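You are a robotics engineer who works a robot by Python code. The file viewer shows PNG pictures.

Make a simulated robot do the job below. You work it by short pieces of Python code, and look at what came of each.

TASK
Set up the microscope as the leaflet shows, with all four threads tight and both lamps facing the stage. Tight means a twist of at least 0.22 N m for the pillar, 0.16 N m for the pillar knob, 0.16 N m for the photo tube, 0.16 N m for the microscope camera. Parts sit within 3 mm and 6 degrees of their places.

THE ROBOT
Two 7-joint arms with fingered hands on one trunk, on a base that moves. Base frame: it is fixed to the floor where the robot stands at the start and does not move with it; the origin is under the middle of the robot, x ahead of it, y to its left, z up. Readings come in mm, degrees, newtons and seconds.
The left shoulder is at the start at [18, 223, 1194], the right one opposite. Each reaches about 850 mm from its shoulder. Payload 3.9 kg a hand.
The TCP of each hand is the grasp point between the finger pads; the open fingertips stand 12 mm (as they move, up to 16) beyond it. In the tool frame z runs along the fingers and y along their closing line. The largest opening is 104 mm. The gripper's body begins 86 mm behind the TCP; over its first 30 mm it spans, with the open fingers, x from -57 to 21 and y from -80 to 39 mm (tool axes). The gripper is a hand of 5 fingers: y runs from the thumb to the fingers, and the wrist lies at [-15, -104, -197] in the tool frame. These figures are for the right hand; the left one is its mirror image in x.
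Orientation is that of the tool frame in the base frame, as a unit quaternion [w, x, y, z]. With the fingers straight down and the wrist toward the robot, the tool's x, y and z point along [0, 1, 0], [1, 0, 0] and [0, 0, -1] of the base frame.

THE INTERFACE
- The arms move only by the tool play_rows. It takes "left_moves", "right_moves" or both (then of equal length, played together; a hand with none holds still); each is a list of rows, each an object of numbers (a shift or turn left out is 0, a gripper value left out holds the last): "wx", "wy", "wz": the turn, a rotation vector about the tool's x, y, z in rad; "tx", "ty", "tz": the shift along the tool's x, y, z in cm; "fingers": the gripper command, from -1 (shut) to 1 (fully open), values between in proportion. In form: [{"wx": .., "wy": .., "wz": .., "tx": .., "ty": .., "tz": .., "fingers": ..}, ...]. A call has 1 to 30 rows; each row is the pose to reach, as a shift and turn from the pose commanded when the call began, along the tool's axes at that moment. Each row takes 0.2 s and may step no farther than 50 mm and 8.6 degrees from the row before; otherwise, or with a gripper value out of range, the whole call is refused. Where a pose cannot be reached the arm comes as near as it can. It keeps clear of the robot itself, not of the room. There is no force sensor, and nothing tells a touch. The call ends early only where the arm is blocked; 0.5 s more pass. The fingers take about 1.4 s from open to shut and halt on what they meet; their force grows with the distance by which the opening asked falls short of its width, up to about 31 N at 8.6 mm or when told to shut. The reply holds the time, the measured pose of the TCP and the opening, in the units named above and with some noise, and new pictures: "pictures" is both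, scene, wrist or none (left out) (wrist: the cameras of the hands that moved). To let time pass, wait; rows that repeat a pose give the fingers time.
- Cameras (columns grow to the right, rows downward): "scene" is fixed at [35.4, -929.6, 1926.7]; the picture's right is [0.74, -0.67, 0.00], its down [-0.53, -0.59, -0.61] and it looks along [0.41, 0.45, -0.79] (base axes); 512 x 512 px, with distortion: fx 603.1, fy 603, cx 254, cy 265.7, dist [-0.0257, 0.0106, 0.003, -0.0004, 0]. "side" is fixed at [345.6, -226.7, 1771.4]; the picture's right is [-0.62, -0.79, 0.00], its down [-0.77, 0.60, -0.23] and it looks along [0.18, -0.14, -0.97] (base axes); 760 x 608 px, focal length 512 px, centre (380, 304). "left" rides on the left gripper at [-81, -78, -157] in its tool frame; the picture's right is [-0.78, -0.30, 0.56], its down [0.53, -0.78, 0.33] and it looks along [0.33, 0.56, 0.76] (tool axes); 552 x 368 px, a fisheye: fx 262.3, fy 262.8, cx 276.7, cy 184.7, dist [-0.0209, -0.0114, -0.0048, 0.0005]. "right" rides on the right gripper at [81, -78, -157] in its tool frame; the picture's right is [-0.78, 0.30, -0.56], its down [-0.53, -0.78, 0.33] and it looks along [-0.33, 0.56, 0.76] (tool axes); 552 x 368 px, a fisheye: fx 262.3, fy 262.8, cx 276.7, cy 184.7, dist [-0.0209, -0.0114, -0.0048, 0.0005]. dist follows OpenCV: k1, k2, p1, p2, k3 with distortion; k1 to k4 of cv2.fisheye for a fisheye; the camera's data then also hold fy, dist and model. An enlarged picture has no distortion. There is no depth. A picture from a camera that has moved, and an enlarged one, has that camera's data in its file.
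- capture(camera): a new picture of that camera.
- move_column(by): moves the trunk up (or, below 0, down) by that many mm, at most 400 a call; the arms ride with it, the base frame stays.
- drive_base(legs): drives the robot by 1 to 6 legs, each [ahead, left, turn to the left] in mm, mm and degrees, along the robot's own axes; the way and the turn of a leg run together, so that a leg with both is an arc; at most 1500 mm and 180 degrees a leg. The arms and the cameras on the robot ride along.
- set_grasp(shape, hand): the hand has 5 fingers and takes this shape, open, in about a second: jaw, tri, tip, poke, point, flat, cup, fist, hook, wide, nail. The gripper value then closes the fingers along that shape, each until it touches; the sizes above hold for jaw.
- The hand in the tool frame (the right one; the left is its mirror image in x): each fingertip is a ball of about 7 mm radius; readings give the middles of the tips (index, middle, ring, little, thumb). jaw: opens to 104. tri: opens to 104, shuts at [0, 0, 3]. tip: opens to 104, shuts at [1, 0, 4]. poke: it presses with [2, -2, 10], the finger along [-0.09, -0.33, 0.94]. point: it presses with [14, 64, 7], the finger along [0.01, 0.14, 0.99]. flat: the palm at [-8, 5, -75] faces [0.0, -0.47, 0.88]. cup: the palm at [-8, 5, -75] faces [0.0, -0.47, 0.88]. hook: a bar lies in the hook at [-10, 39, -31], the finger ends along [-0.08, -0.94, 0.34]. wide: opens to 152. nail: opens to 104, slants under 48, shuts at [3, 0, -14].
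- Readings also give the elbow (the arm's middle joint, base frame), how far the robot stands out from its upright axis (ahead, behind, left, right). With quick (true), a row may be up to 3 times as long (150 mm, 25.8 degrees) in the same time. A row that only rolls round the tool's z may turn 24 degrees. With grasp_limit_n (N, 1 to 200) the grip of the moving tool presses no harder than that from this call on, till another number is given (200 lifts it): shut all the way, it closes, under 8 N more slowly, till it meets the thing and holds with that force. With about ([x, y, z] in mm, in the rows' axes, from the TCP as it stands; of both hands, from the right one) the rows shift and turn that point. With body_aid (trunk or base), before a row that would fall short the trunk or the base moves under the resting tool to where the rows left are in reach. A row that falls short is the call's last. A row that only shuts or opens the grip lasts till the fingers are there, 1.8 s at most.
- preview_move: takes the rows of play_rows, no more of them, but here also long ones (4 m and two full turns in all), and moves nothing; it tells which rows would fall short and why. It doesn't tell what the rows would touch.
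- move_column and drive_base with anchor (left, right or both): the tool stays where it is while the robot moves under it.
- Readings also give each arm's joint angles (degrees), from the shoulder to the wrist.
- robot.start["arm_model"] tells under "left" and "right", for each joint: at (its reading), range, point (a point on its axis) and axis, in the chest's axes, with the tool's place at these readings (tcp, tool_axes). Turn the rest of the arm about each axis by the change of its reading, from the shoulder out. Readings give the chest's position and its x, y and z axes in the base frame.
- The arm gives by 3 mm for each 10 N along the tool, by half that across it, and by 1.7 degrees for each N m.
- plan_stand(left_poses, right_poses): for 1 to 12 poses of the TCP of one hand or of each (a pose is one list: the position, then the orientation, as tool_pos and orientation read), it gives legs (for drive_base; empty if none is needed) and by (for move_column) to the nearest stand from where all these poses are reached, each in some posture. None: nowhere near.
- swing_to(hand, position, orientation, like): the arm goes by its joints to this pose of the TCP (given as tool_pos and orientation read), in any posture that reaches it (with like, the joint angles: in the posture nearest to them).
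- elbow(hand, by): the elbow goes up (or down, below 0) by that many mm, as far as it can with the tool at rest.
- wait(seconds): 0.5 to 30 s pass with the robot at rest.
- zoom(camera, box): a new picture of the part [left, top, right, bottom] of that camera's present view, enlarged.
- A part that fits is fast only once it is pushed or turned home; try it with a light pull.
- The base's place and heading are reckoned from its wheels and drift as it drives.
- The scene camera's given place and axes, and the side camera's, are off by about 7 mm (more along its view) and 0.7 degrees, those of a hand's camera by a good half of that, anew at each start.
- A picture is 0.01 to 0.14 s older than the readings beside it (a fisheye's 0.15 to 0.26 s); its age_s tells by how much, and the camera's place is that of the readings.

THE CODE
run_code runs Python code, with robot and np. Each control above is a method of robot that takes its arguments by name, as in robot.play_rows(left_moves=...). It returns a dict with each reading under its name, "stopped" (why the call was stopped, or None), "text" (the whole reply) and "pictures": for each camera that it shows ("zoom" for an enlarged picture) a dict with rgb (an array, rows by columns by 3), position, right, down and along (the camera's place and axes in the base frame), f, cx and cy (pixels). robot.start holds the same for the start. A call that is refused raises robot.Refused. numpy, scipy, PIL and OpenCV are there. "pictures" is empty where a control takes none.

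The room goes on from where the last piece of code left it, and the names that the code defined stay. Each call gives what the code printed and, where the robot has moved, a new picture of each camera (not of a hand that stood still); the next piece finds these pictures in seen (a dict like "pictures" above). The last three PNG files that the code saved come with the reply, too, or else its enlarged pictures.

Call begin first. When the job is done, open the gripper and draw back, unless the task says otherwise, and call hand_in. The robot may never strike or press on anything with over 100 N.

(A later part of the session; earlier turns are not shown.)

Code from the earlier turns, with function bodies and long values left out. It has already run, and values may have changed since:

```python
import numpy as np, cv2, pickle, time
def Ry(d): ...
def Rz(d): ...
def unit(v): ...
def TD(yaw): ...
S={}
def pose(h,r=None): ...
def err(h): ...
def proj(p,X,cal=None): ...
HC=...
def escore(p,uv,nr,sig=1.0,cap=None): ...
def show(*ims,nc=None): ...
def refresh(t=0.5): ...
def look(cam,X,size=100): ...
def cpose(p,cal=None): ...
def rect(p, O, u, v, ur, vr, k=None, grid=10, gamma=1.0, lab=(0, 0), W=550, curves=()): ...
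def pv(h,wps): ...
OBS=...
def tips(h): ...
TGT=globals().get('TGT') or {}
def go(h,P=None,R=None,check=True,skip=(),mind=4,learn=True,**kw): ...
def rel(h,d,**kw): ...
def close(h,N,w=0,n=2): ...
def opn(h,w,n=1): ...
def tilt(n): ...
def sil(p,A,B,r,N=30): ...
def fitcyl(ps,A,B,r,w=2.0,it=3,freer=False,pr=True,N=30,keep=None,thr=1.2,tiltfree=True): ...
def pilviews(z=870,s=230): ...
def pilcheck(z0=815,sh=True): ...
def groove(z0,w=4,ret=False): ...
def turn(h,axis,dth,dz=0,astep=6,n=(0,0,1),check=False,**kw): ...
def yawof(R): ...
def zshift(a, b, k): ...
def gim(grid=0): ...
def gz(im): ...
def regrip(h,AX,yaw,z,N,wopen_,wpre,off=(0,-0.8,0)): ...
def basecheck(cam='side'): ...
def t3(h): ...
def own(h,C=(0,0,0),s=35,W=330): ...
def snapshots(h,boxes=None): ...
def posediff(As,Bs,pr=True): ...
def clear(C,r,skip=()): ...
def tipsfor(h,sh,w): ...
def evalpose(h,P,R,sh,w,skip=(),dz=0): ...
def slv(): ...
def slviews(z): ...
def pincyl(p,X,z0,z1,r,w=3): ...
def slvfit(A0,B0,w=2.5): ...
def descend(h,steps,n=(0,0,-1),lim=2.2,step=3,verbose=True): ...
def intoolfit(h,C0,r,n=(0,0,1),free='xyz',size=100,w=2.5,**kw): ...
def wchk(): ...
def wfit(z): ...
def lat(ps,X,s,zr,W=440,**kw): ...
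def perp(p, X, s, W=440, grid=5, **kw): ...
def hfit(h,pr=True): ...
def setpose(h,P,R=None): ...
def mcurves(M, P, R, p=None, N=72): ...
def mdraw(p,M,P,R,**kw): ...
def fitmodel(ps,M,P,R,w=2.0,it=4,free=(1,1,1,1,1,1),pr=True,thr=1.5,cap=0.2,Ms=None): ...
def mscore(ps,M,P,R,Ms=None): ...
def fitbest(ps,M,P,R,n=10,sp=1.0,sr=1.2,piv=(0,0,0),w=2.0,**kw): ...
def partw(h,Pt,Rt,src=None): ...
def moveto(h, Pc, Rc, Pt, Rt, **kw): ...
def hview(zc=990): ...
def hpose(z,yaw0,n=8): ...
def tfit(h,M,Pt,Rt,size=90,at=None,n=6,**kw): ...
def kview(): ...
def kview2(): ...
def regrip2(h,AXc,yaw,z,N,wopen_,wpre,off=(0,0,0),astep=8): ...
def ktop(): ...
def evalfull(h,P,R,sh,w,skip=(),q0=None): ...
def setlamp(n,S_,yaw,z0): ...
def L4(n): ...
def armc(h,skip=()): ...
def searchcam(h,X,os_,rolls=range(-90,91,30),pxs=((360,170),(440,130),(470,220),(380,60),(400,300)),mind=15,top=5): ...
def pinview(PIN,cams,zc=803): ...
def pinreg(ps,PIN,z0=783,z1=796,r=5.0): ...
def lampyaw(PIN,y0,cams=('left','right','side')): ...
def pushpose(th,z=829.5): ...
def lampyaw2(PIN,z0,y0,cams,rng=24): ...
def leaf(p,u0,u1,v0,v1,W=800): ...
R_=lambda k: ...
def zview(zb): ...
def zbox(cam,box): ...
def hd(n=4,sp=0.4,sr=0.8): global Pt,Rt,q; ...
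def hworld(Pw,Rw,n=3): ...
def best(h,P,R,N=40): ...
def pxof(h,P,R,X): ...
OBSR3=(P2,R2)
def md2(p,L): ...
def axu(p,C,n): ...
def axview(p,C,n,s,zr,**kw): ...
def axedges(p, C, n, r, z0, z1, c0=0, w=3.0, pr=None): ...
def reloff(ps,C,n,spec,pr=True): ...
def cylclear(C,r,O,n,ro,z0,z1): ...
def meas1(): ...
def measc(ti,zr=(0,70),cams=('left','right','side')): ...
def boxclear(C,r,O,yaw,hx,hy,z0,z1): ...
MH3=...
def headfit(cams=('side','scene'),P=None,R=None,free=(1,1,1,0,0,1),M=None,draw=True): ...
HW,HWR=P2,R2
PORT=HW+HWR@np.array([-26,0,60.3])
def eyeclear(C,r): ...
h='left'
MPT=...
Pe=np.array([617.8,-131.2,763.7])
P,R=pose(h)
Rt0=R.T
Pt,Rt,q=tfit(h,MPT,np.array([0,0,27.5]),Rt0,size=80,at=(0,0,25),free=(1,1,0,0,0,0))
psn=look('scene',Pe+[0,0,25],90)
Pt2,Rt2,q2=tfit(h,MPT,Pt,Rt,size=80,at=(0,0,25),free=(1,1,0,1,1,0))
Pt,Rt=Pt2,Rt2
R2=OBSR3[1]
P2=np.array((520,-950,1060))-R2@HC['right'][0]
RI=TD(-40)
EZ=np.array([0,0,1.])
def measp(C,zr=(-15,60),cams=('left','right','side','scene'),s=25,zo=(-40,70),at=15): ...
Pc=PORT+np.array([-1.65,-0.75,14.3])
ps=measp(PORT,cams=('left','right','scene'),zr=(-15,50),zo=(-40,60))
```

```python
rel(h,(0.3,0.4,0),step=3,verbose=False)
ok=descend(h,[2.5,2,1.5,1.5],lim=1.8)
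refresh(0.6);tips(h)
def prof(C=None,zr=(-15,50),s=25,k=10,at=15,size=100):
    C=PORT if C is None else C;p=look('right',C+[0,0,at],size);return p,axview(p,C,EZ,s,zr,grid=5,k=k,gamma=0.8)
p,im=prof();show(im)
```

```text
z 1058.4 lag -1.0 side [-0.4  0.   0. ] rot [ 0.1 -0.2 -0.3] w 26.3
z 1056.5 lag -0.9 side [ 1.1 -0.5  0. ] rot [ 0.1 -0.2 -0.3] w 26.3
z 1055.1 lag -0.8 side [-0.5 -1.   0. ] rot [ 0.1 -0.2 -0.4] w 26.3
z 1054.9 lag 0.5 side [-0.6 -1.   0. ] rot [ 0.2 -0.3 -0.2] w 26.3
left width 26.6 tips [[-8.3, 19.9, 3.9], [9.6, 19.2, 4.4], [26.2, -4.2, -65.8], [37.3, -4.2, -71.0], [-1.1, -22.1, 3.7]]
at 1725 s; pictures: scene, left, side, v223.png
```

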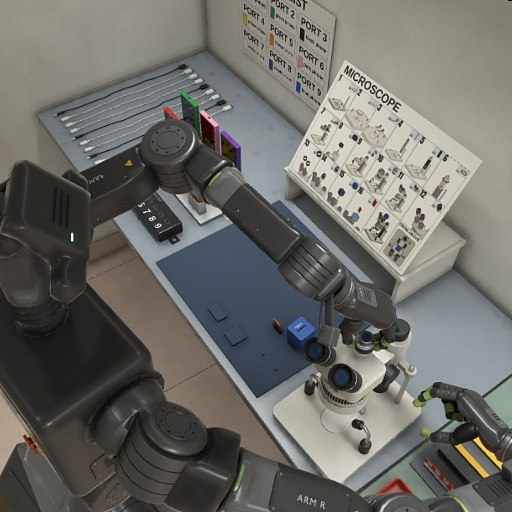

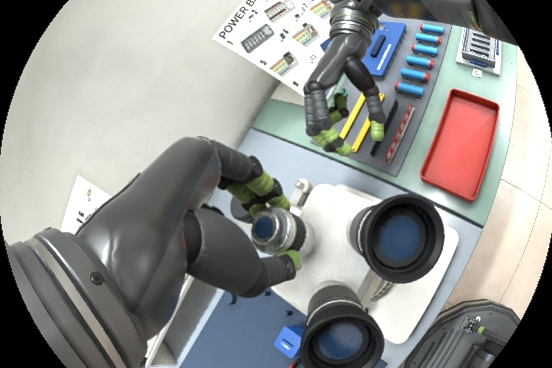

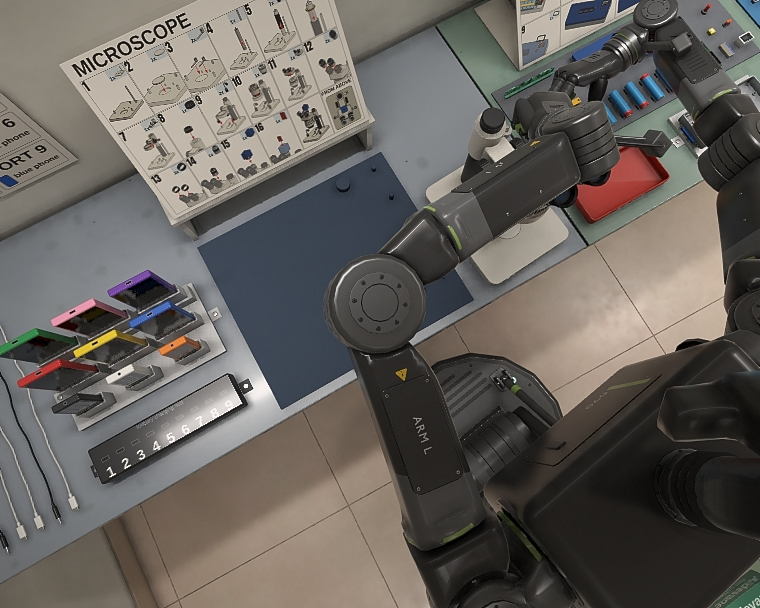

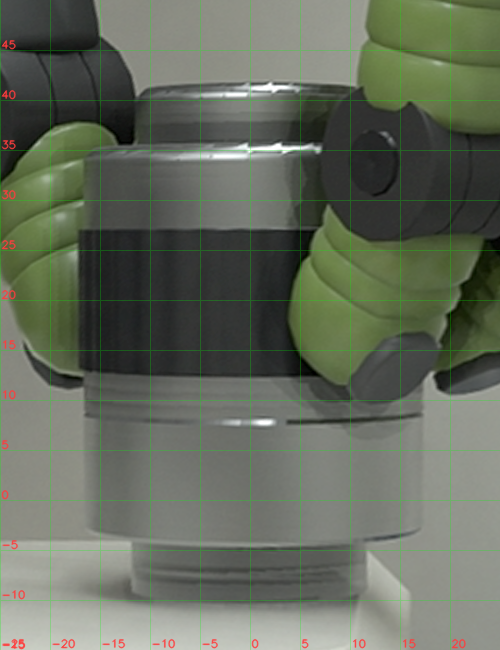

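```python
def bandtop(p,C=None,guess=27,w=2.5,us=(-10,2),r=17.2):
    # height of a horizontal front edge, as the profile camera sees it
    C=PORT if C is None else C;o,_=cpose(p);u=axu(p,C,EZ);d=o-C;d[2]=0;d=unit(d)
    a=np.linspace(us[0],us[1],25);g=np.arange(guess-w,guess+w,0.03)
    X=C+a[None,:,None]*u+np.sqrt(r*r-a*a)[None,:,None]*d+g[:,None,None]*EZ
    uv=proj(p,X);dd=unit(uv[-1,12]-uv[0,12]);sc=np.abs(escore(p,uv,np.broadcast_to(dd,uv.shape),0.8)).mean(1)
    return round(float(g[sc.argmax()]),2)
print(bandtop(p))
rel(h,(-0.3,0,-1.5),step=3);refresh(0.5)
p,im=prof();print(bandtop(p));axedges(p,PORT,EZ,17,-2,7,pr='tube R',w=2)
show(im)
```

```text
26.9
left P [ 526.8 -672.4 1051.6] err [-0.84 -0.86 -1.28] rot [ 0.28 -0.24 -0.3 ] w 25.7 q [106 -13 -93  80  72 -66  60]
24.98
tube R centre -0.05 r 16.83 (exp 17.03) slopes -1.5 -0.5 edges -16.88 16.78 sc 1.6 1.5 u [ 1.   -0.01  0.  ]
at 1726 s; pictures: scene, side, v224.png
```

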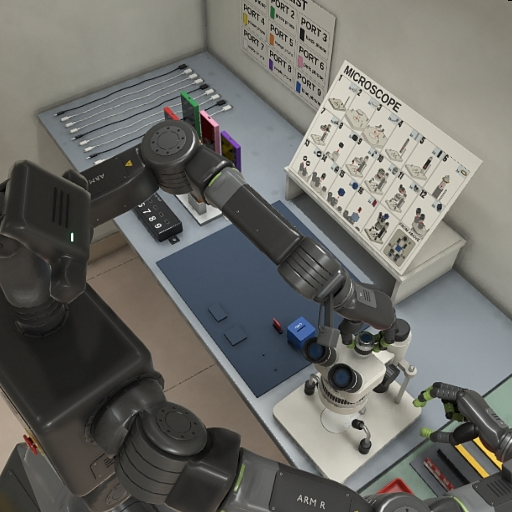

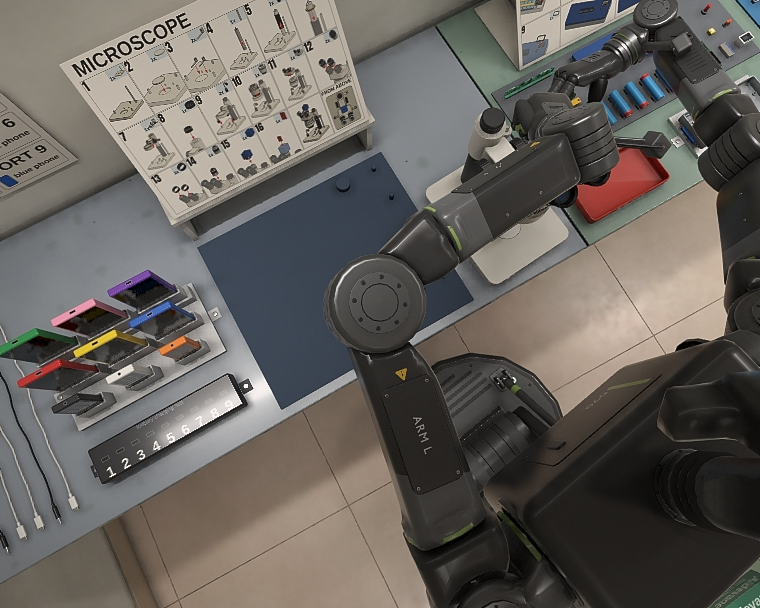

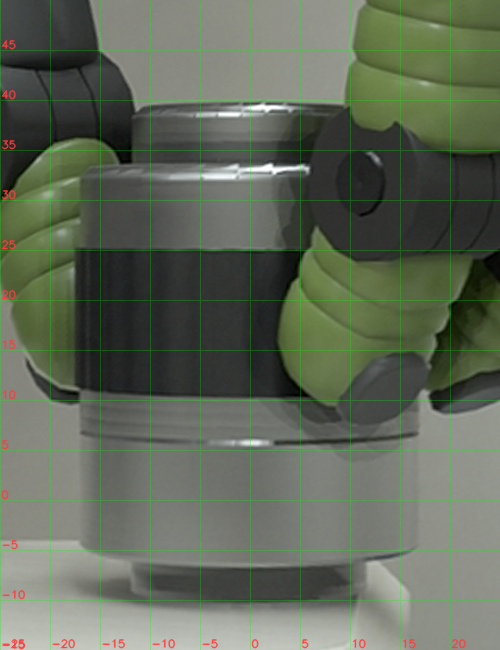

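```python
rel(h,(0,0,-1.2),step=3);refresh(0.5)
p,im=prof();print(bandtop(p,guess=24),bandtop(p,guess=-8.3,w=1.5,r=11.75,us=(-6,6)));axedges(p,PORT,EZ,17,-2,7,pr='tube R',w=2);tips(h)
show(im)
```

```text
left P [ 526.3 -671.9 1051.4] err [-1.34 -0.36 -0.28] rot [-0.03 -0.13 -0.31] w 27.3 q [105 -13 -93  81  71 -66  60]
24.14 -8.75
tube R centre -0.07 r 16.81 (exp 17.03) slopes -2.5 -0.5 edges -16.88 16.73 sc 1.7 1.6 u [ 1.   -0.01  0.  ]
left width 27.4 tips [[-7.7, 20.4, 3.9], [8.8, 19.3, 4.4], [26.2, -4.2, -65.8], [37.3, -4.2, -71.0], [-0.1, -21.7, 3.0]]
at 1727 s; pictures: scene, side, v225.png
```

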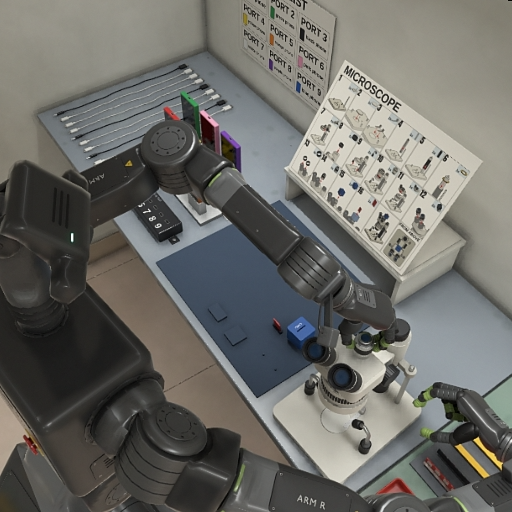

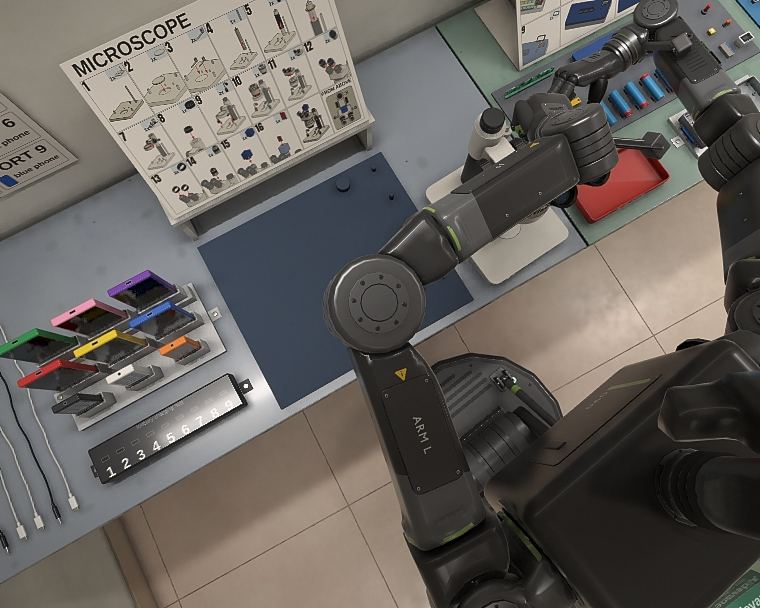

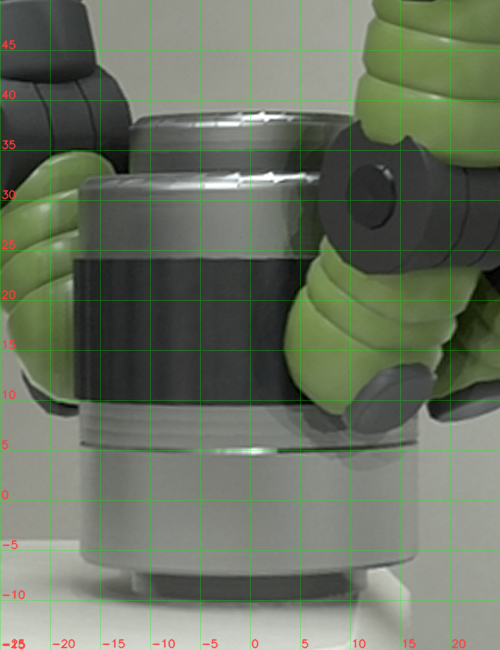

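```python
AXP=TGT[h][0]+TGT[h][1]@np.array([Pt[0],Pt[1],0]);print(AXP,PORT)
print(pv(h,[(TGT[h][0],TD(y)) for y in (-60,-80,-100,-110,-120,-130)]),pv(h,[(TGT[h][0],TD(y)) for y in (-30,-20,-10,0)]))
turn(h,AXP,-70,check=['port','head','ep0','ep1','tube0','tube1'])
turn(h,AXP,-70,dz=-0.4,astep=5);refresh(0.5);tips(h)
p,im=prof();print(bandtop(p,guess=24,us=(-15,-11)),bandtop(p,guess=24,us=(-2,2)));axedges(p,PORT,EZ,17,-2,7,pr='tube R',w=2)
show(im)
```

```text
[ 528.97 -671.79 1051.7 ] [ 527.75 -672.94 1031.17]
row 6 (row 6: joint 2 at its end (1 is at the shoulder); short by 1.0 mm and 4.0 degrees; no clear posture reaches the last pose from here; it does with the base 100.0 mm ahead and 0.0 to the left; it does with the tool turned by [1.0, -15.0, 0.0] degrees about the base axes; with body_aid the robot looks for a place from which the rows are in reach) row 4 (row 4: joint 2 at its end (1 is at the shoulder); short by 1.0 mm and 5.0 degrees; no clear posture reaches the last pose from here; it does with the base -71.0 mm ahead and -71.0 to the left; it does with the tool turned by [-11.0, -11.0, 0.0] degrees about the base axes; with body_aid the robot looks for a place from which the rows are in reach)
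min clear (64.4, 'pknob') preview None
left P [ 527.3 -671.3 1050.4] err [-1.45 -0.85 -0.88] rot [ 0.02  0.22 -0.04] w 27.3 q [ 96 -15 -83  54 115 -68 -44]
left width 27.3 tips [[-8.4, 20.7, 3.7], [10.0, 19.9, 3.8], [26.2, -4.2, -65.8], [37.3, -4.2, -71.0], [0.1, -20.4, 2.9]]
22.61 24.68
tube R centre -0.15 r 16.88 (exp 17.03) slopes -1.0 0.0 edges -17.03 16.73 sc 1.8 1.6 u [ 1.   -0.01  0.  ]
at 1731 s; pictures: scene, left, side, v226.png
```

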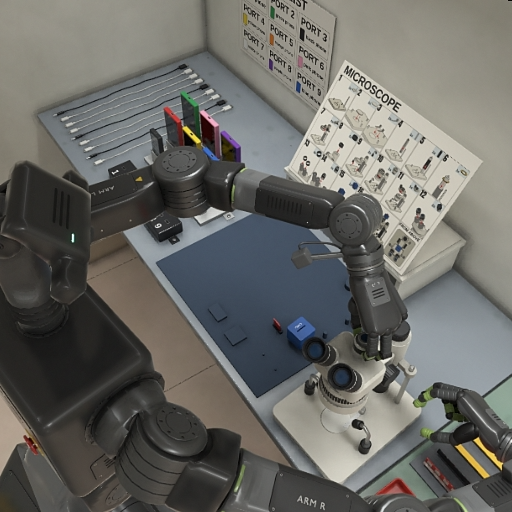

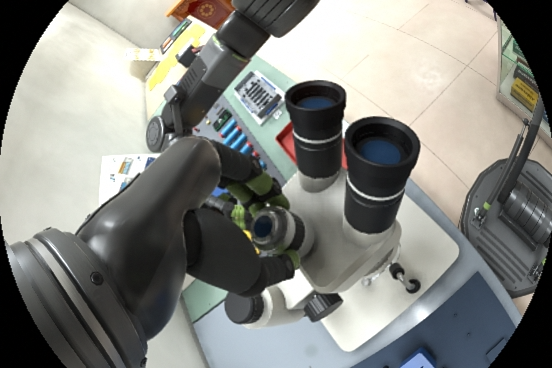

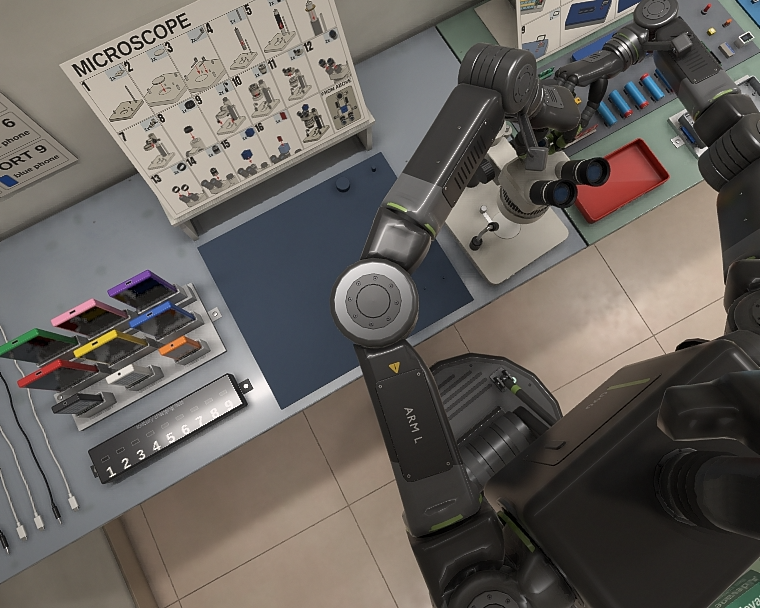

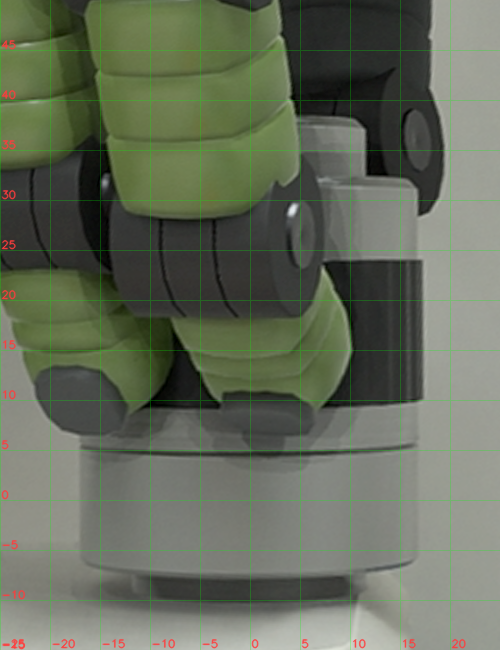

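```python
from scipy.ndimage import gaussian_filter1d
def vprof(p,C,us,zr,k=40):
    u=axu(p,C,EZ);im=rect(p,C,u,EZ,us,zr,k=k,grid=0).astype(float).mean(2).mean(1);z=zr[1]-np.arange(len(im))/k
    return z[::-1],gaussian_filter1d(im[::-1],3)
def gapm(p=None):
    p=p or look('right',PORT+[0,0,0],60)
    z,v=vprof(p,PORT,(-4,4),(-14,10));g=np.gradient(v)
    m=(z>-11.5)&(z<-8.8);base=z[m][g[m].argmax()]
    m=(z>base+0.25)&(z<base+4);bot=z[m][g[m].argmax()];bot2=z[m][g[m].argmin()]
    m=(z>0)&(z<7);v2=np.abs(gaussian_filter1d(v,2)-gaussian_filter1d(v,25));gr=z[m][v2[m].argmax()]
    print('base %.2f bottom %.2f/%.2f groove %.2f  -> groove-base %.2f'%(base,bot,bot2,gr,gr-base));return p,gr-base
gapm(p);gapm()
TOT=70
def stroke(h,AXc,z,y0,dth,N=12,wo=44,wp=40,off=(0,0.8,0),dz=-0.25,parts=2):
    global TOT
    regrip2(h,AXc,y0,z,N,wo,wp,off=off)
    for i in range(parts):
        turn(h,AXc,dth/parts,dz=dz/parts,astep=5,verbose=False);TOT-=dth/parts
        e,w=err(h);T=np.array(S['r'][h+'_fingertips']);print('  tot',TOT,'err',e.round(1),'rot',w.round(1),'w',S['r'][h+'_gripper_width'],'thumb',T[4],'idx',T[0,0],T[1,0])
        if np.hypot(e[0],e[1])>3.2 or abs(T[4,0])>2.5:print('resistance');return False
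    return True
AXP=np.array([528.9,-671.6,1051.])
for i in range(2):
    ok=stroke(h,AXP,1051.2,-22,-90,off=(0,-0.6,0));refresh(0.5);p,g=gapm()
    if not ok:break
p,im=prof();show(im)
```

```text
base -9.77 bottom -7.82/-6.90 groove 4.62  -> groove-base 14.40
base -9.18 bottom -7.90/-8.70 groove 4.53  -> groove-base 13.70
left width 44.0 tips [[-7.9, 29.7, 4.2], [9.0, 29.1, 4.6], [24.4, -7.6, -56.6], [35.8, -8.7, -62.7], [0.3, -29.7, 3.1]]
left width 25.9 tips [[-9.7, 19.2, 3.5], [9.0, 18.2, 4.5], [25.2, -6.1, -62.1], [35.7, -8.3, -68.6], [-0.4, -23.9, 2.9]]
  tot 115.0 err [-0.7 -1.7  0.3] rot [ 0.1  0.  -0. ] w 26.4 thumb [ -0.3 -22.4   3. ] idx -9.7 9.0
  tot 160.0 err [-0.8 -1.8  0.5] rot [-0.1  0.1 -0.3] w 26.9 thumb [ -0.1 -21.5   2.2] idx -9.2 9.4
base -9.05 bottom -8.00/-7.20 groove 4.42  -> groove-base 13.48
left width 45.8 tips [[-9.7, 29.0, 2.8], [9.0, 30.4, 3.3], [24.8, -5.6, -57.6], [36.4, -7.6, -64.3], [0.1, -30.3, 2.3]]
left width 26.5 tips [[-9.1, 19.4, 3.4], [7.9, 19.4, 2.4], [24.7, -5.7, -64.4], [37.5, -6.1, -69.1], [0.7, -23.1, 2.1]]
  tot 205.0 err [ 0.4 -1.  -0.8] rot [ 0.1  0.  -0.4] w 25.5 thumb [ -1.3 -23.4   2.1] idx -9.1 8.2
  tot 250.0 err [-0.1 -1.3 -0.7] rot [ 0.1  0.1 -0.4] w 25.1 thumb [ -0.5 -22.    3.4] idx -9.2 8.2
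base -8.82 bottom -8.23/-8.55 groove 4.22  -> groove-base 13.05
at 1756 s; pictures: scene, side, v227.png
```

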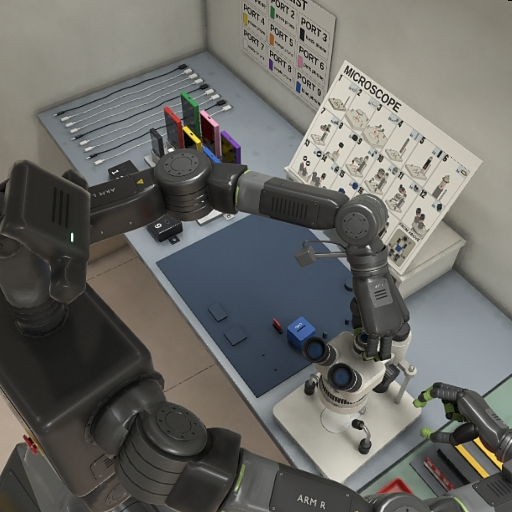

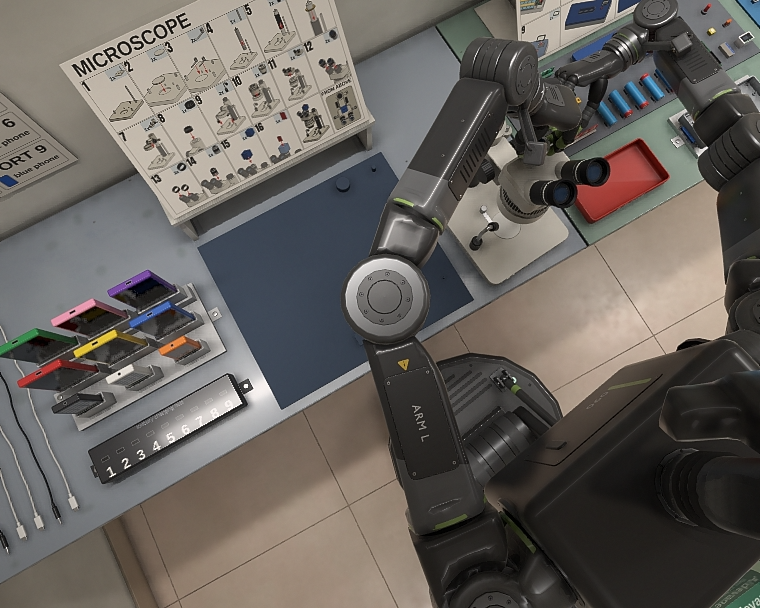

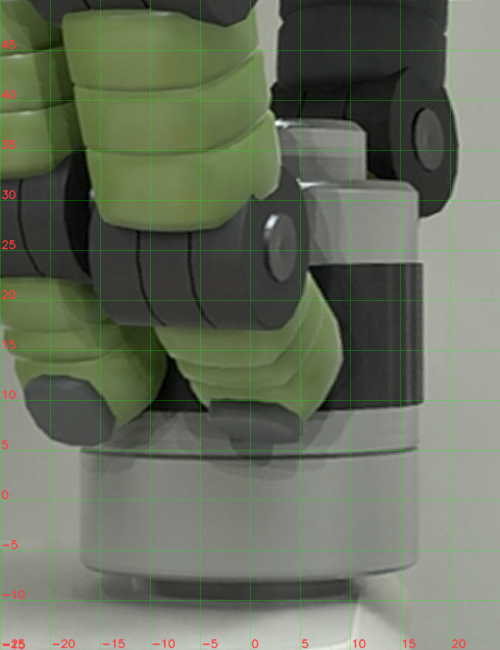

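```python
MEY=MH3[1:]
def headyaw():
    ps=[look(c,(450,-667,1070),130) for c in ('side','scene')]
    P2,R2=fitmodel(ps,MEY,HW,HWR,w=2.0,free=(0,0,0,0,0,1),pr=False)
    P2,R2=fitmodel(ps,MEY,P2,R2,w=1.5,free=(0,0,0,0,0,1),pr=False)
    y=np.degrees(np.arctan2(R2[1,0],R2[0,0]))%360;print('head yaw %.2f'%y);return y
headyaw()
zz=1051.0
for i in range(4):
    ok=stroke(h,AXP,zz,-22,-90,off=(0,-0.6,0));zz-=0.2;refresh(0.5);p,g=gapm();y=headyaw()
    if not ok or abs(y-175.8)>1.5:break
p,im=prof();show(im)
```

```text
head yaw 175.29
left width 43.9 tips [[-9.9, 29.4, 4.7], [7.8, 29.0, 3.9], [24.8, -5.8, -58.2], [36.3, -7.6, -63.0], [0.2, -30.1, 2.5]]
left width 26.3 tips [[-9.1, 19.4, 4.2], [9.0, 18.6, 3.2], [25.0, -7.6, -63.8], [35.8, -6.9, -68.6], [0.4, -22.5, 3.6]]
  tot 295.0 err [-1.  -1.4  0.2] rot [ 0.1 -0.1 -0. ] w 26.0 thumb [  1.2 -22.9   3.2] idx -9.1 9.1
  tot 340.0 err [-1.6 -1.4  0.3] rot [-0.3 -0.2 -0.1] w 25.9 thumb [  1.6 -22.2   2.6] idx -9.4 9.1
base -8.82 bottom -8.55/-7.77 groove 3.85  -> groove-base 12.67
head yaw 175.28
left width 44.4 tips [[-9.5, 28.8, 3.0], [8.5, 29.3, 4.6], [25.7, -6.4, -57.3], [37.6, -8.4, -63.2], [-0.3, -29.7, 3.6]]
left width 26.3 tips [[-8.5, 18.8, 4.2], [8.6, 18.1, 3.7], [24.7, -6.8, -63.2], [36.2, -8.2, -67.6], [0.1, -24.4, 2.8]]
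  tot 385.0 err [ 0.4 -0.8 -0.3] rot [-0.1  0.1  0.1] w 26.0 thumb [  0.  -22.7   2.5] idx -8.5 8.6
  tot 430.0 err [-1.1 -1.6  0.2] rot [-0.2  0.3 -0.3] w 25.2 thumb [  0.  -22.7   2.5] idx -9.4 8.6
base -9.25 bottom -8.23/-8.93 groove 4.20  -> groove-base 13.45
head yaw 175.07
left width 44.8 tips [[-7.9, 30.6, 4.1], [9.5, 28.7, 3.7], [24.5, -7.5, -57.2], [36.4, -8.3, -62.7], [-0.3, -30.1, 3.2]]
left width 26.4 tips [[-8.8, 19.0, 3.7], [9.1, 17.5, 3.3], [25.6, -5.6, -62.8], [35.8, -6.4, -68.0], [-0.3, -23.1, 2.7]]
  tot 475.0 err [ 0.  -2.   1.5] rot [-0.   0.2 -0.3] w 25.1 thumb [ -0.7 -22.3   3.3] idx -8.8 9.1
  tot 520.0 err [-0.8 -2.4  1.8] rot [-0.2  0.4 -0.1] w 25.1 thumb [ -0.1 -23.    2.7] idx -8.8 8.8
base -8.88 bottom -8.10/-8.45 groove 4.33  -> groove-base 13.20
head yaw 174.67
left width 45.2 tips [[-8.1, 29.2, 3.9], [8.9, 29.2, 3.2], [25.3, -7.0, -57.4], [36.9, -7.5, -64.0], [-0.3, -31.2, 2.5]]
left width 28.9 tips [[-7.7, 21.3, 4.8], [8.8, 20.5, 2.9], [25.5, -5.5, -64.2], [37.5, -5.9, -69.8], [-0.1, -21.7, 2.5]]
  tot 565.0 err [-0.5 -0.2  0.8] rot [0.  0.  0.1] w 27.4 thumb [ -0.3 -22.6   3.1] idx -7.7 8.6
  tot 610.0 err [-0.7 -0.5  0.9] rot [-0.1  0.1  0.1] w 27.4 thumb [ -0.4 -21.5   3.3] idx -7.7 8.6
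base -8.82 bottom -8.25/-7.90 groove 3.75  -> groove-base 12.57
head yaw 175.05
at 1807 s; pictures: scene, side, v228.png
```

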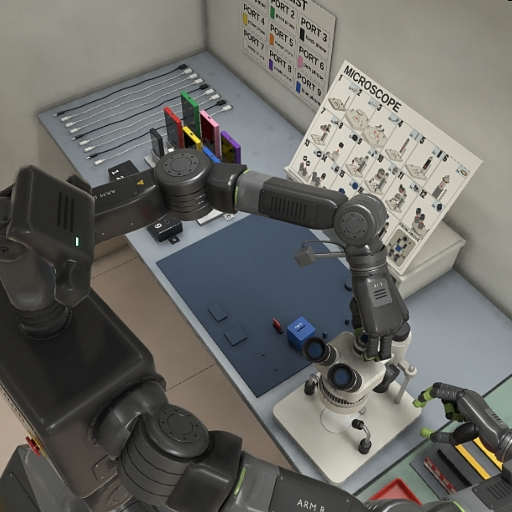

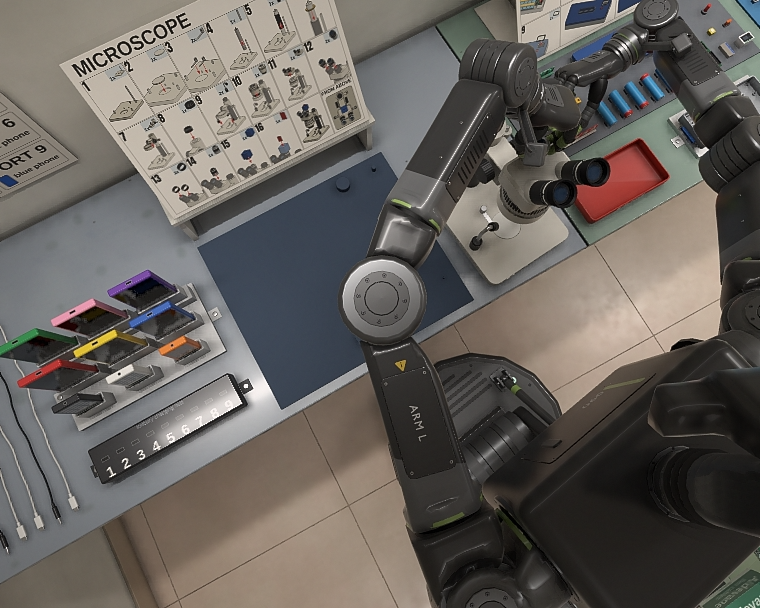

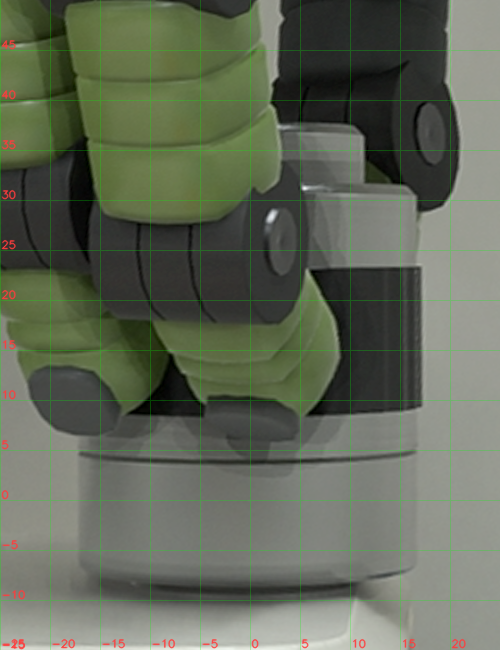

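```python
def headyaw(cams=('scene',),pr=True):
    ps=[look(c,(450,-667,1070),130) for c in cams]
    P2,R2=fitmodel(ps,MEY,HW,HWR,w=2.5,free=(0,0,0,0,0,1),pr=False)
    P2,R2=fitmodel(ps,MEY,P2,R2,w=1.5,free=(0,0,0,0,0,1),pr=False)
    y=np.degrees(np.arctan2(R2[1,0],R2[0,0]))%360
    if pr:print('head yaw %.2f'%y)
    return y
Y0=headyaw()
def stroke(h,AXc,z,y0,dth,N=12,wo=44,wp=40,off=(0,0.8,0),dz=-0.2,parts=3,Yref=None,elim=3.4):
    global TOT
    regrip2(h,AXc,y0,z,N,wo,wp,off=off)
    for i in range(parts):
        turn(h,AXc,dth/parts,dz=dz/parts,astep=5,verbose=False);TOT-=dth/parts
        e,w=err(h);T=np.array(S['r'][h+'_fingertips']);y=headyaw(pr=False)
        print('  tot',TOT,'err',e.round(1),'rot',w.round(1),'w',S['r'][h+'_gripper_width'],'thumb',T[4],'idx',T[0,0],T[1,0],'head %.2f'%y)
        if np.hypot(e[0],e[1])>elim or abs(T[4,0])>2.5 or abs(y-Yref)>1.2:print('resistance');return False
    return True
for i in range(4):
    ok=stroke(h,AXP,zz,-22,-90,off=(0,-0.6,0),Yref=Y0);zz-=0.2
    if not ok:break
p,im=prof();show(im)
```

```text
head yaw 175.06
left width 43.2 tips [[-8.8, 28.3, 4.2], [8.4, 28.7, 3.5], [25.6, -6.8, -57.1], [36.5, -8.3, -62.6], [-0.8, -30.2, 3.2]]
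left width 25.2 tips [[-8.8, 18.6, 4.6], [9.2, 19.2, 3.8], [24.6, -6.7, -64.0], [35.9, -7.1, -69.1], [-0.2, -22.9, 2.8]]
  tot 640.0 err [ 0.6 -1.4 -0.3] rot [-0.1  0.2  0.2] w 25.6 thumb [ -0.2 -22.9   2.8] idx -9.1 9.2 head 175.04
  tot 670.0 err [-0.2 -2.9 -0.3] rot [ 0.  -0.1  0.3] w 25.0 thumb [ -0.2 -22.9   2.8] idx -9.4 9.2 head 174.82
  tot 700.0 err [-0.3 -2.6 -0.2] rot [-0.2  0.6  0.1] w 24.9 thumb [  0.1 -22.    2.8] idx -9.3 9.2 head 174.52
left width 44.0 tips [[-8.8, 28.8, 4.2], [8.2, 28.6, 3.8], [25.0, -7.0, -56.2], [36.2, -8.4, -61.8], [0.0, -30.1, 3.5]]
left width 25.4 tips [[-8.9, 18.9, 4.7], [9.5, 18.4, 4.2], [24.7, -5.4, -65.1], [36.5, -5.9, -70.4], [-0.1, -22.7, 3.4]]
  tot 730.0 err [ 0.5 -2.1  0.2] rot [ 0.1 -0.3 -0.1] w 25.3 thumb [  0.2 -22.7   2.5] idx -9.3 9.5 head 174.62
  tot 760.0 err [ 0.5 -2.5  0.1] rot [ 0.1  0.1 -0.1] w 25.2 thumb [  0.2 -22.7   2.5] idx -9.3 9.5 head 174.70
  tot 790.0 err [ 0.1 -2.4  0.2] rot [-0.1  0.1 -0. ] w 25.1 thumb [  0.2 -22.7   2.5] idx -9.3 9.5 head 174.75
left width 43.4 tips [[-8.8, 29.7, 3.7], [9.0, 28.6, 4.1], [25.0, -7.0, -56.4], [36.0, -8.3, -63.1], [-0.1, -30.4, 2.7]]
left width 26.3 tips [[-8.7, 19.6, 3.7], [9.4, 19.8, 4.0], [25.3, -6.2, -63.1], [35.8, -5.5, -69.2], [-0.3, -22.6, 3.4]]
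  tot 820.0 err [-0.  -1.  -0.6] rot [ 0.1 -0.1 -0.3] w 26.7 thumb [ -1.  -22.5   3.8] idx -8.7 8.8 head 174.80
  tot 850.0 err [-0.8 -0.9 -0.7] rot [-0.1 -0.   0. ] w 25.6 thumb [ -0.5 -21.2   2.7] idx -8.7 8.7 head 174.69
  tot 880.0 err [-0.2 -0.7 -0.8] rot [ 0.   0.1 -0. ] w 26.2 thumb [ -1.2 -20.7   3.3] idx -8.7 8.7 head 174.64
left width 44.4 tips [[-9.8, 29.5, 4.6], [9.0, 29.1, 3.5], [24.8, -5.7, -57.8], [37.8, -8.2, -63.3], [-0.3, -29.8, 2.7]]
left width 25.7 tips [[-8.2, 20.5, 3.8], [8.5, 19.8, 3.3], [25.2, -5.5, -65.5], [36.5, -5.8, -70.0], [0.1, -21.8, 3.1]]
  tot 910.0 err [ 0.6 -1.1 -0.3] rot [-0.   0.4  0.2] w 25.4 thumb [ -1.  -22.3   2.8] idx -8.2 7.7 head 174.64
  tot 940.0 err [ 0.4 -1.5 -0.7] rot [0. 0. 0.] w 25.7 thumb [ -1.  -22.3   2.8] idx -8.2 8.8 head 174.70
  tot 970.0 err [-0.1 -1.5 -0.7] rot [-0.2  0.2 -0.3] w 26.3 thumb [  0.9 -20.4   3.4] idx -8.2 8.9 head 174.50
at 1866 s; pictures: scene, side, v229.png
```

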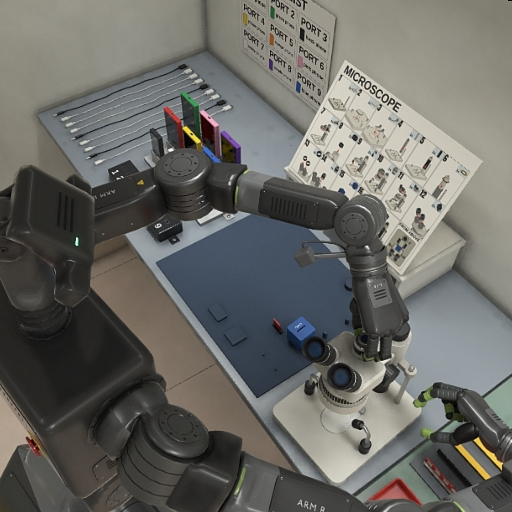

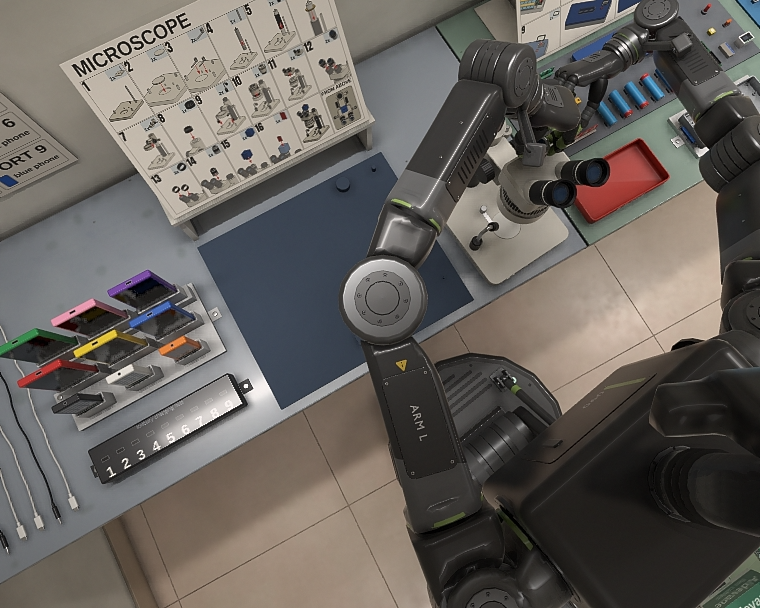

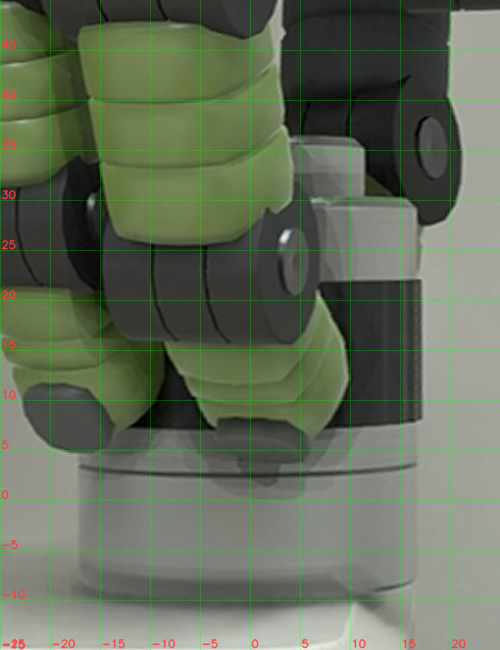

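```python
AXP=np.array([528.7,-670.6,1051.]);Y0=174.6
for i in range(2):
    ok=stroke(h,AXP,zz,-22,-90,off=(0,-0.6,0),Yref=Y0,parts=6,elim=4);zz-=0.2
    if not ok:break
p,im=prof();show(im)
```

```text
left width 45.3 tips [[-9.1, 29.4, 3.2], [8.6, 28.7, 4.3], [25.2, -6.2, -56.4], [36.0, -7.8, -62.9], [0.1, -29.7, 2.2]]
left width 27.2 tips [[-8.3, 19.1, 3.8], [9.0, 17.5, 2.8], [24.5, -6.7, -61.4], [36.1, -7.1, -67.4], [-0.5, -23.1, 3.8]]
  tot 985.0 err [ 1.6 -0.1  0.9] rot [-0.1  0.1 -0. ] w 26.5 thumb [ -1.2 -23.1   3. ] idx -8.3 8.8 head 174.78
  tot 1000.0 err [ 1.  -1.8 -1.1] rot [-0.1  0.1  0.2] w 27.4 thumb [ -1.  -22.3   2.9] idx -8.3 8.2 head 174.57
  tot 1015.0 err [ 0.4 -1.8 -0.9] rot [-0.1 -0.   0.2] w 27.4 thumb [  0.  -22.    1.7] idx -8.3 8.2 head 174.40
  tot 1030.0 err [ 0.3 -1.6 -0.9] rot [-0.1 -0.2  0.1] w 27.6 thumb [ -1.1 -21.9   2.4] idx -8.5 8.2 head 177.92
resistance
at 1880 s; pictures: scene, left, side, v230.png
```

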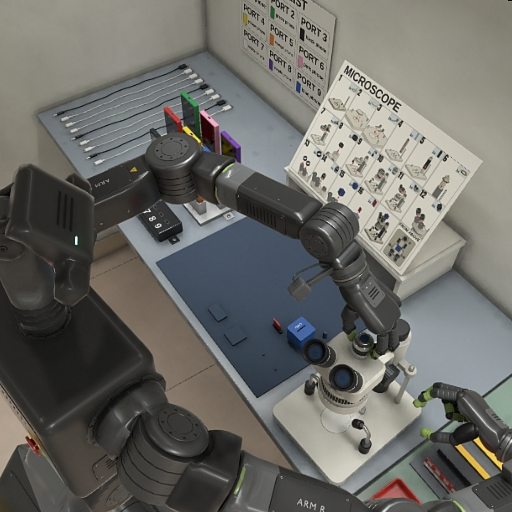

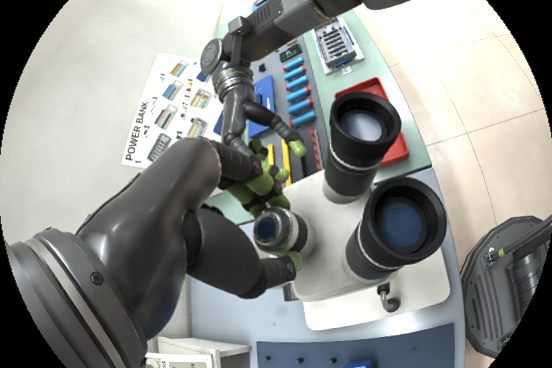

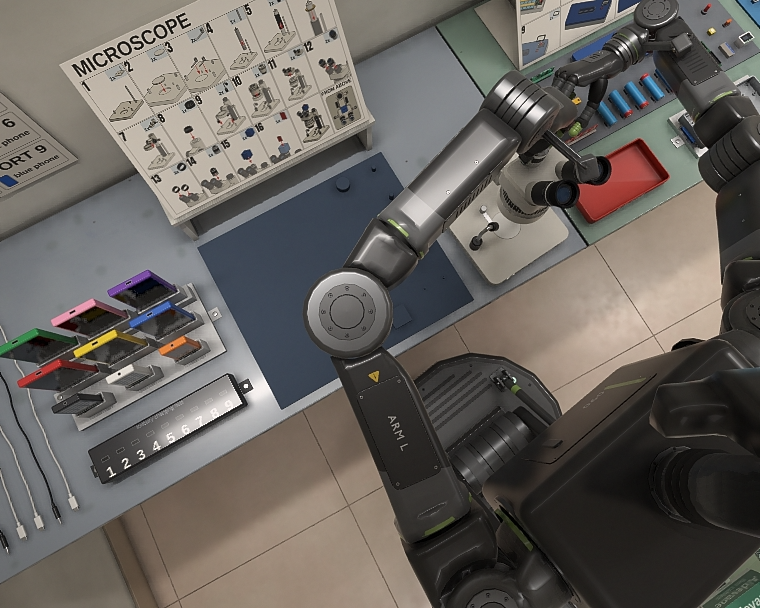

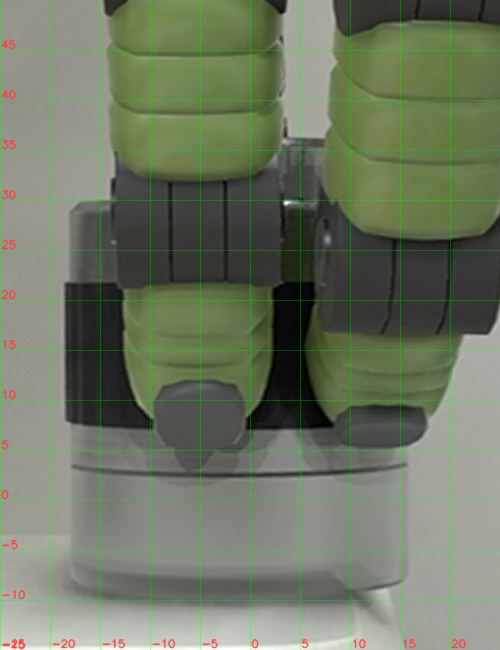

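```python
def headyaw(cams=('scene',),pr=True,y0=None,ret=False,free=(0,0,0,0,0,1),span=(-3,-1.5,0,1.5,3)):
    ps=[look(c,(450,-667,1070),130) for c in cams];out=[];y0=S.get('hy',175) if y0 is None else y0
    for dy in span:
        P2,R2=fitmodel(ps,MEY,HW,Rz(y0+dy-175.81)@HWR,w=1.5,it=3,free=free,pr=False);out.append((mscore(ps,MEY,P2,R2),P2,R2))
    out.sort(key=lambda a:-a[0]);sc,P2,R2=out[0]
    y=np.degrees(np.arctan2(R2[1,0],R2[0,0]))%360;S['hy']=y
    if pr:print('head yaw %.2f'%y,P2.round(1),tilt(R2[:,2]),[round(a[0]) for a in out])
    return (y,[mdraw(p,MEY,P2,R2) for p in ps]) if ret else y
y,ims=headyaw(('scene','side'),ret=True,free=(1,1,0,0,0,1));headyaw()
show(*ims)
```

```text
head yaw 178.29 [ 501.1 -670.1  970.8] [-0.11 -0.16] [2089, 2066, 1403, 1343, 1328]
head yaw 177.85 [ 501.9 -670.9  970.8] [-0.11 -0.16] [1228, 1225, 1181, 805, 774]
at 1880 s; pictures: v231.png
```

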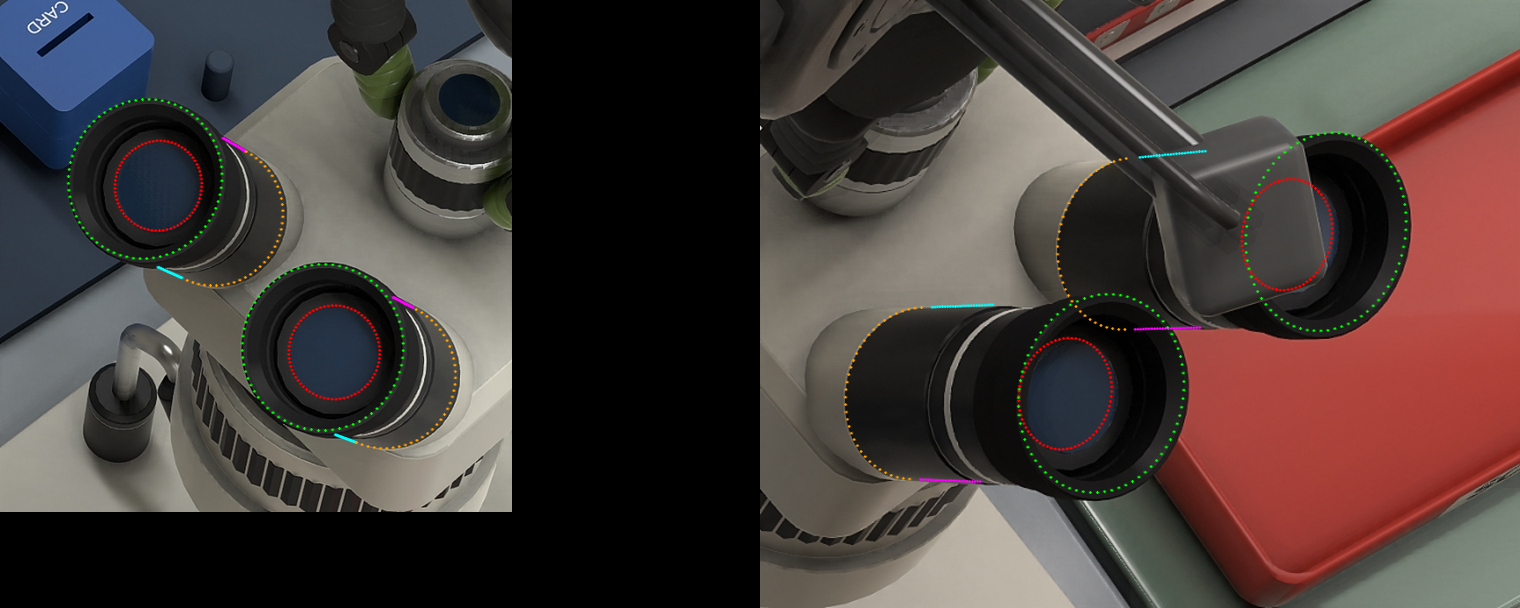

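```python
pa=look('right',(505,-672,980),150)
opn(h,44);refresh(0.6)
y,ims=headyaw(('scene','side'),ret=True,free=(1,1,1,1,1,1),span=(-1,0,1))
pb=look('right',(505,-672,980),150)
C0=np.array([502.3,-671.3,970])
show(axview(pa,C0,EZ,65,(-50,70),grid=10,k=6),axview(pb,C0,EZ,65,(-50,70),grid=10,k=6))
```

```text
left width 42.9 tips [[-9.3, 28.6, 4.2], [9.6, 28.8, 4.2], [24.4, -7.1, -56.6], [36.6, -7.9, -62.8], [-0.1, -30.7, 3.2]]
head yaw 178.07 [ 502.7 -672.2  971.7] [-1.   0.6] [2178, 2174, 2172]
at 1882 s; pictures: scene, left, side, v232.png
```

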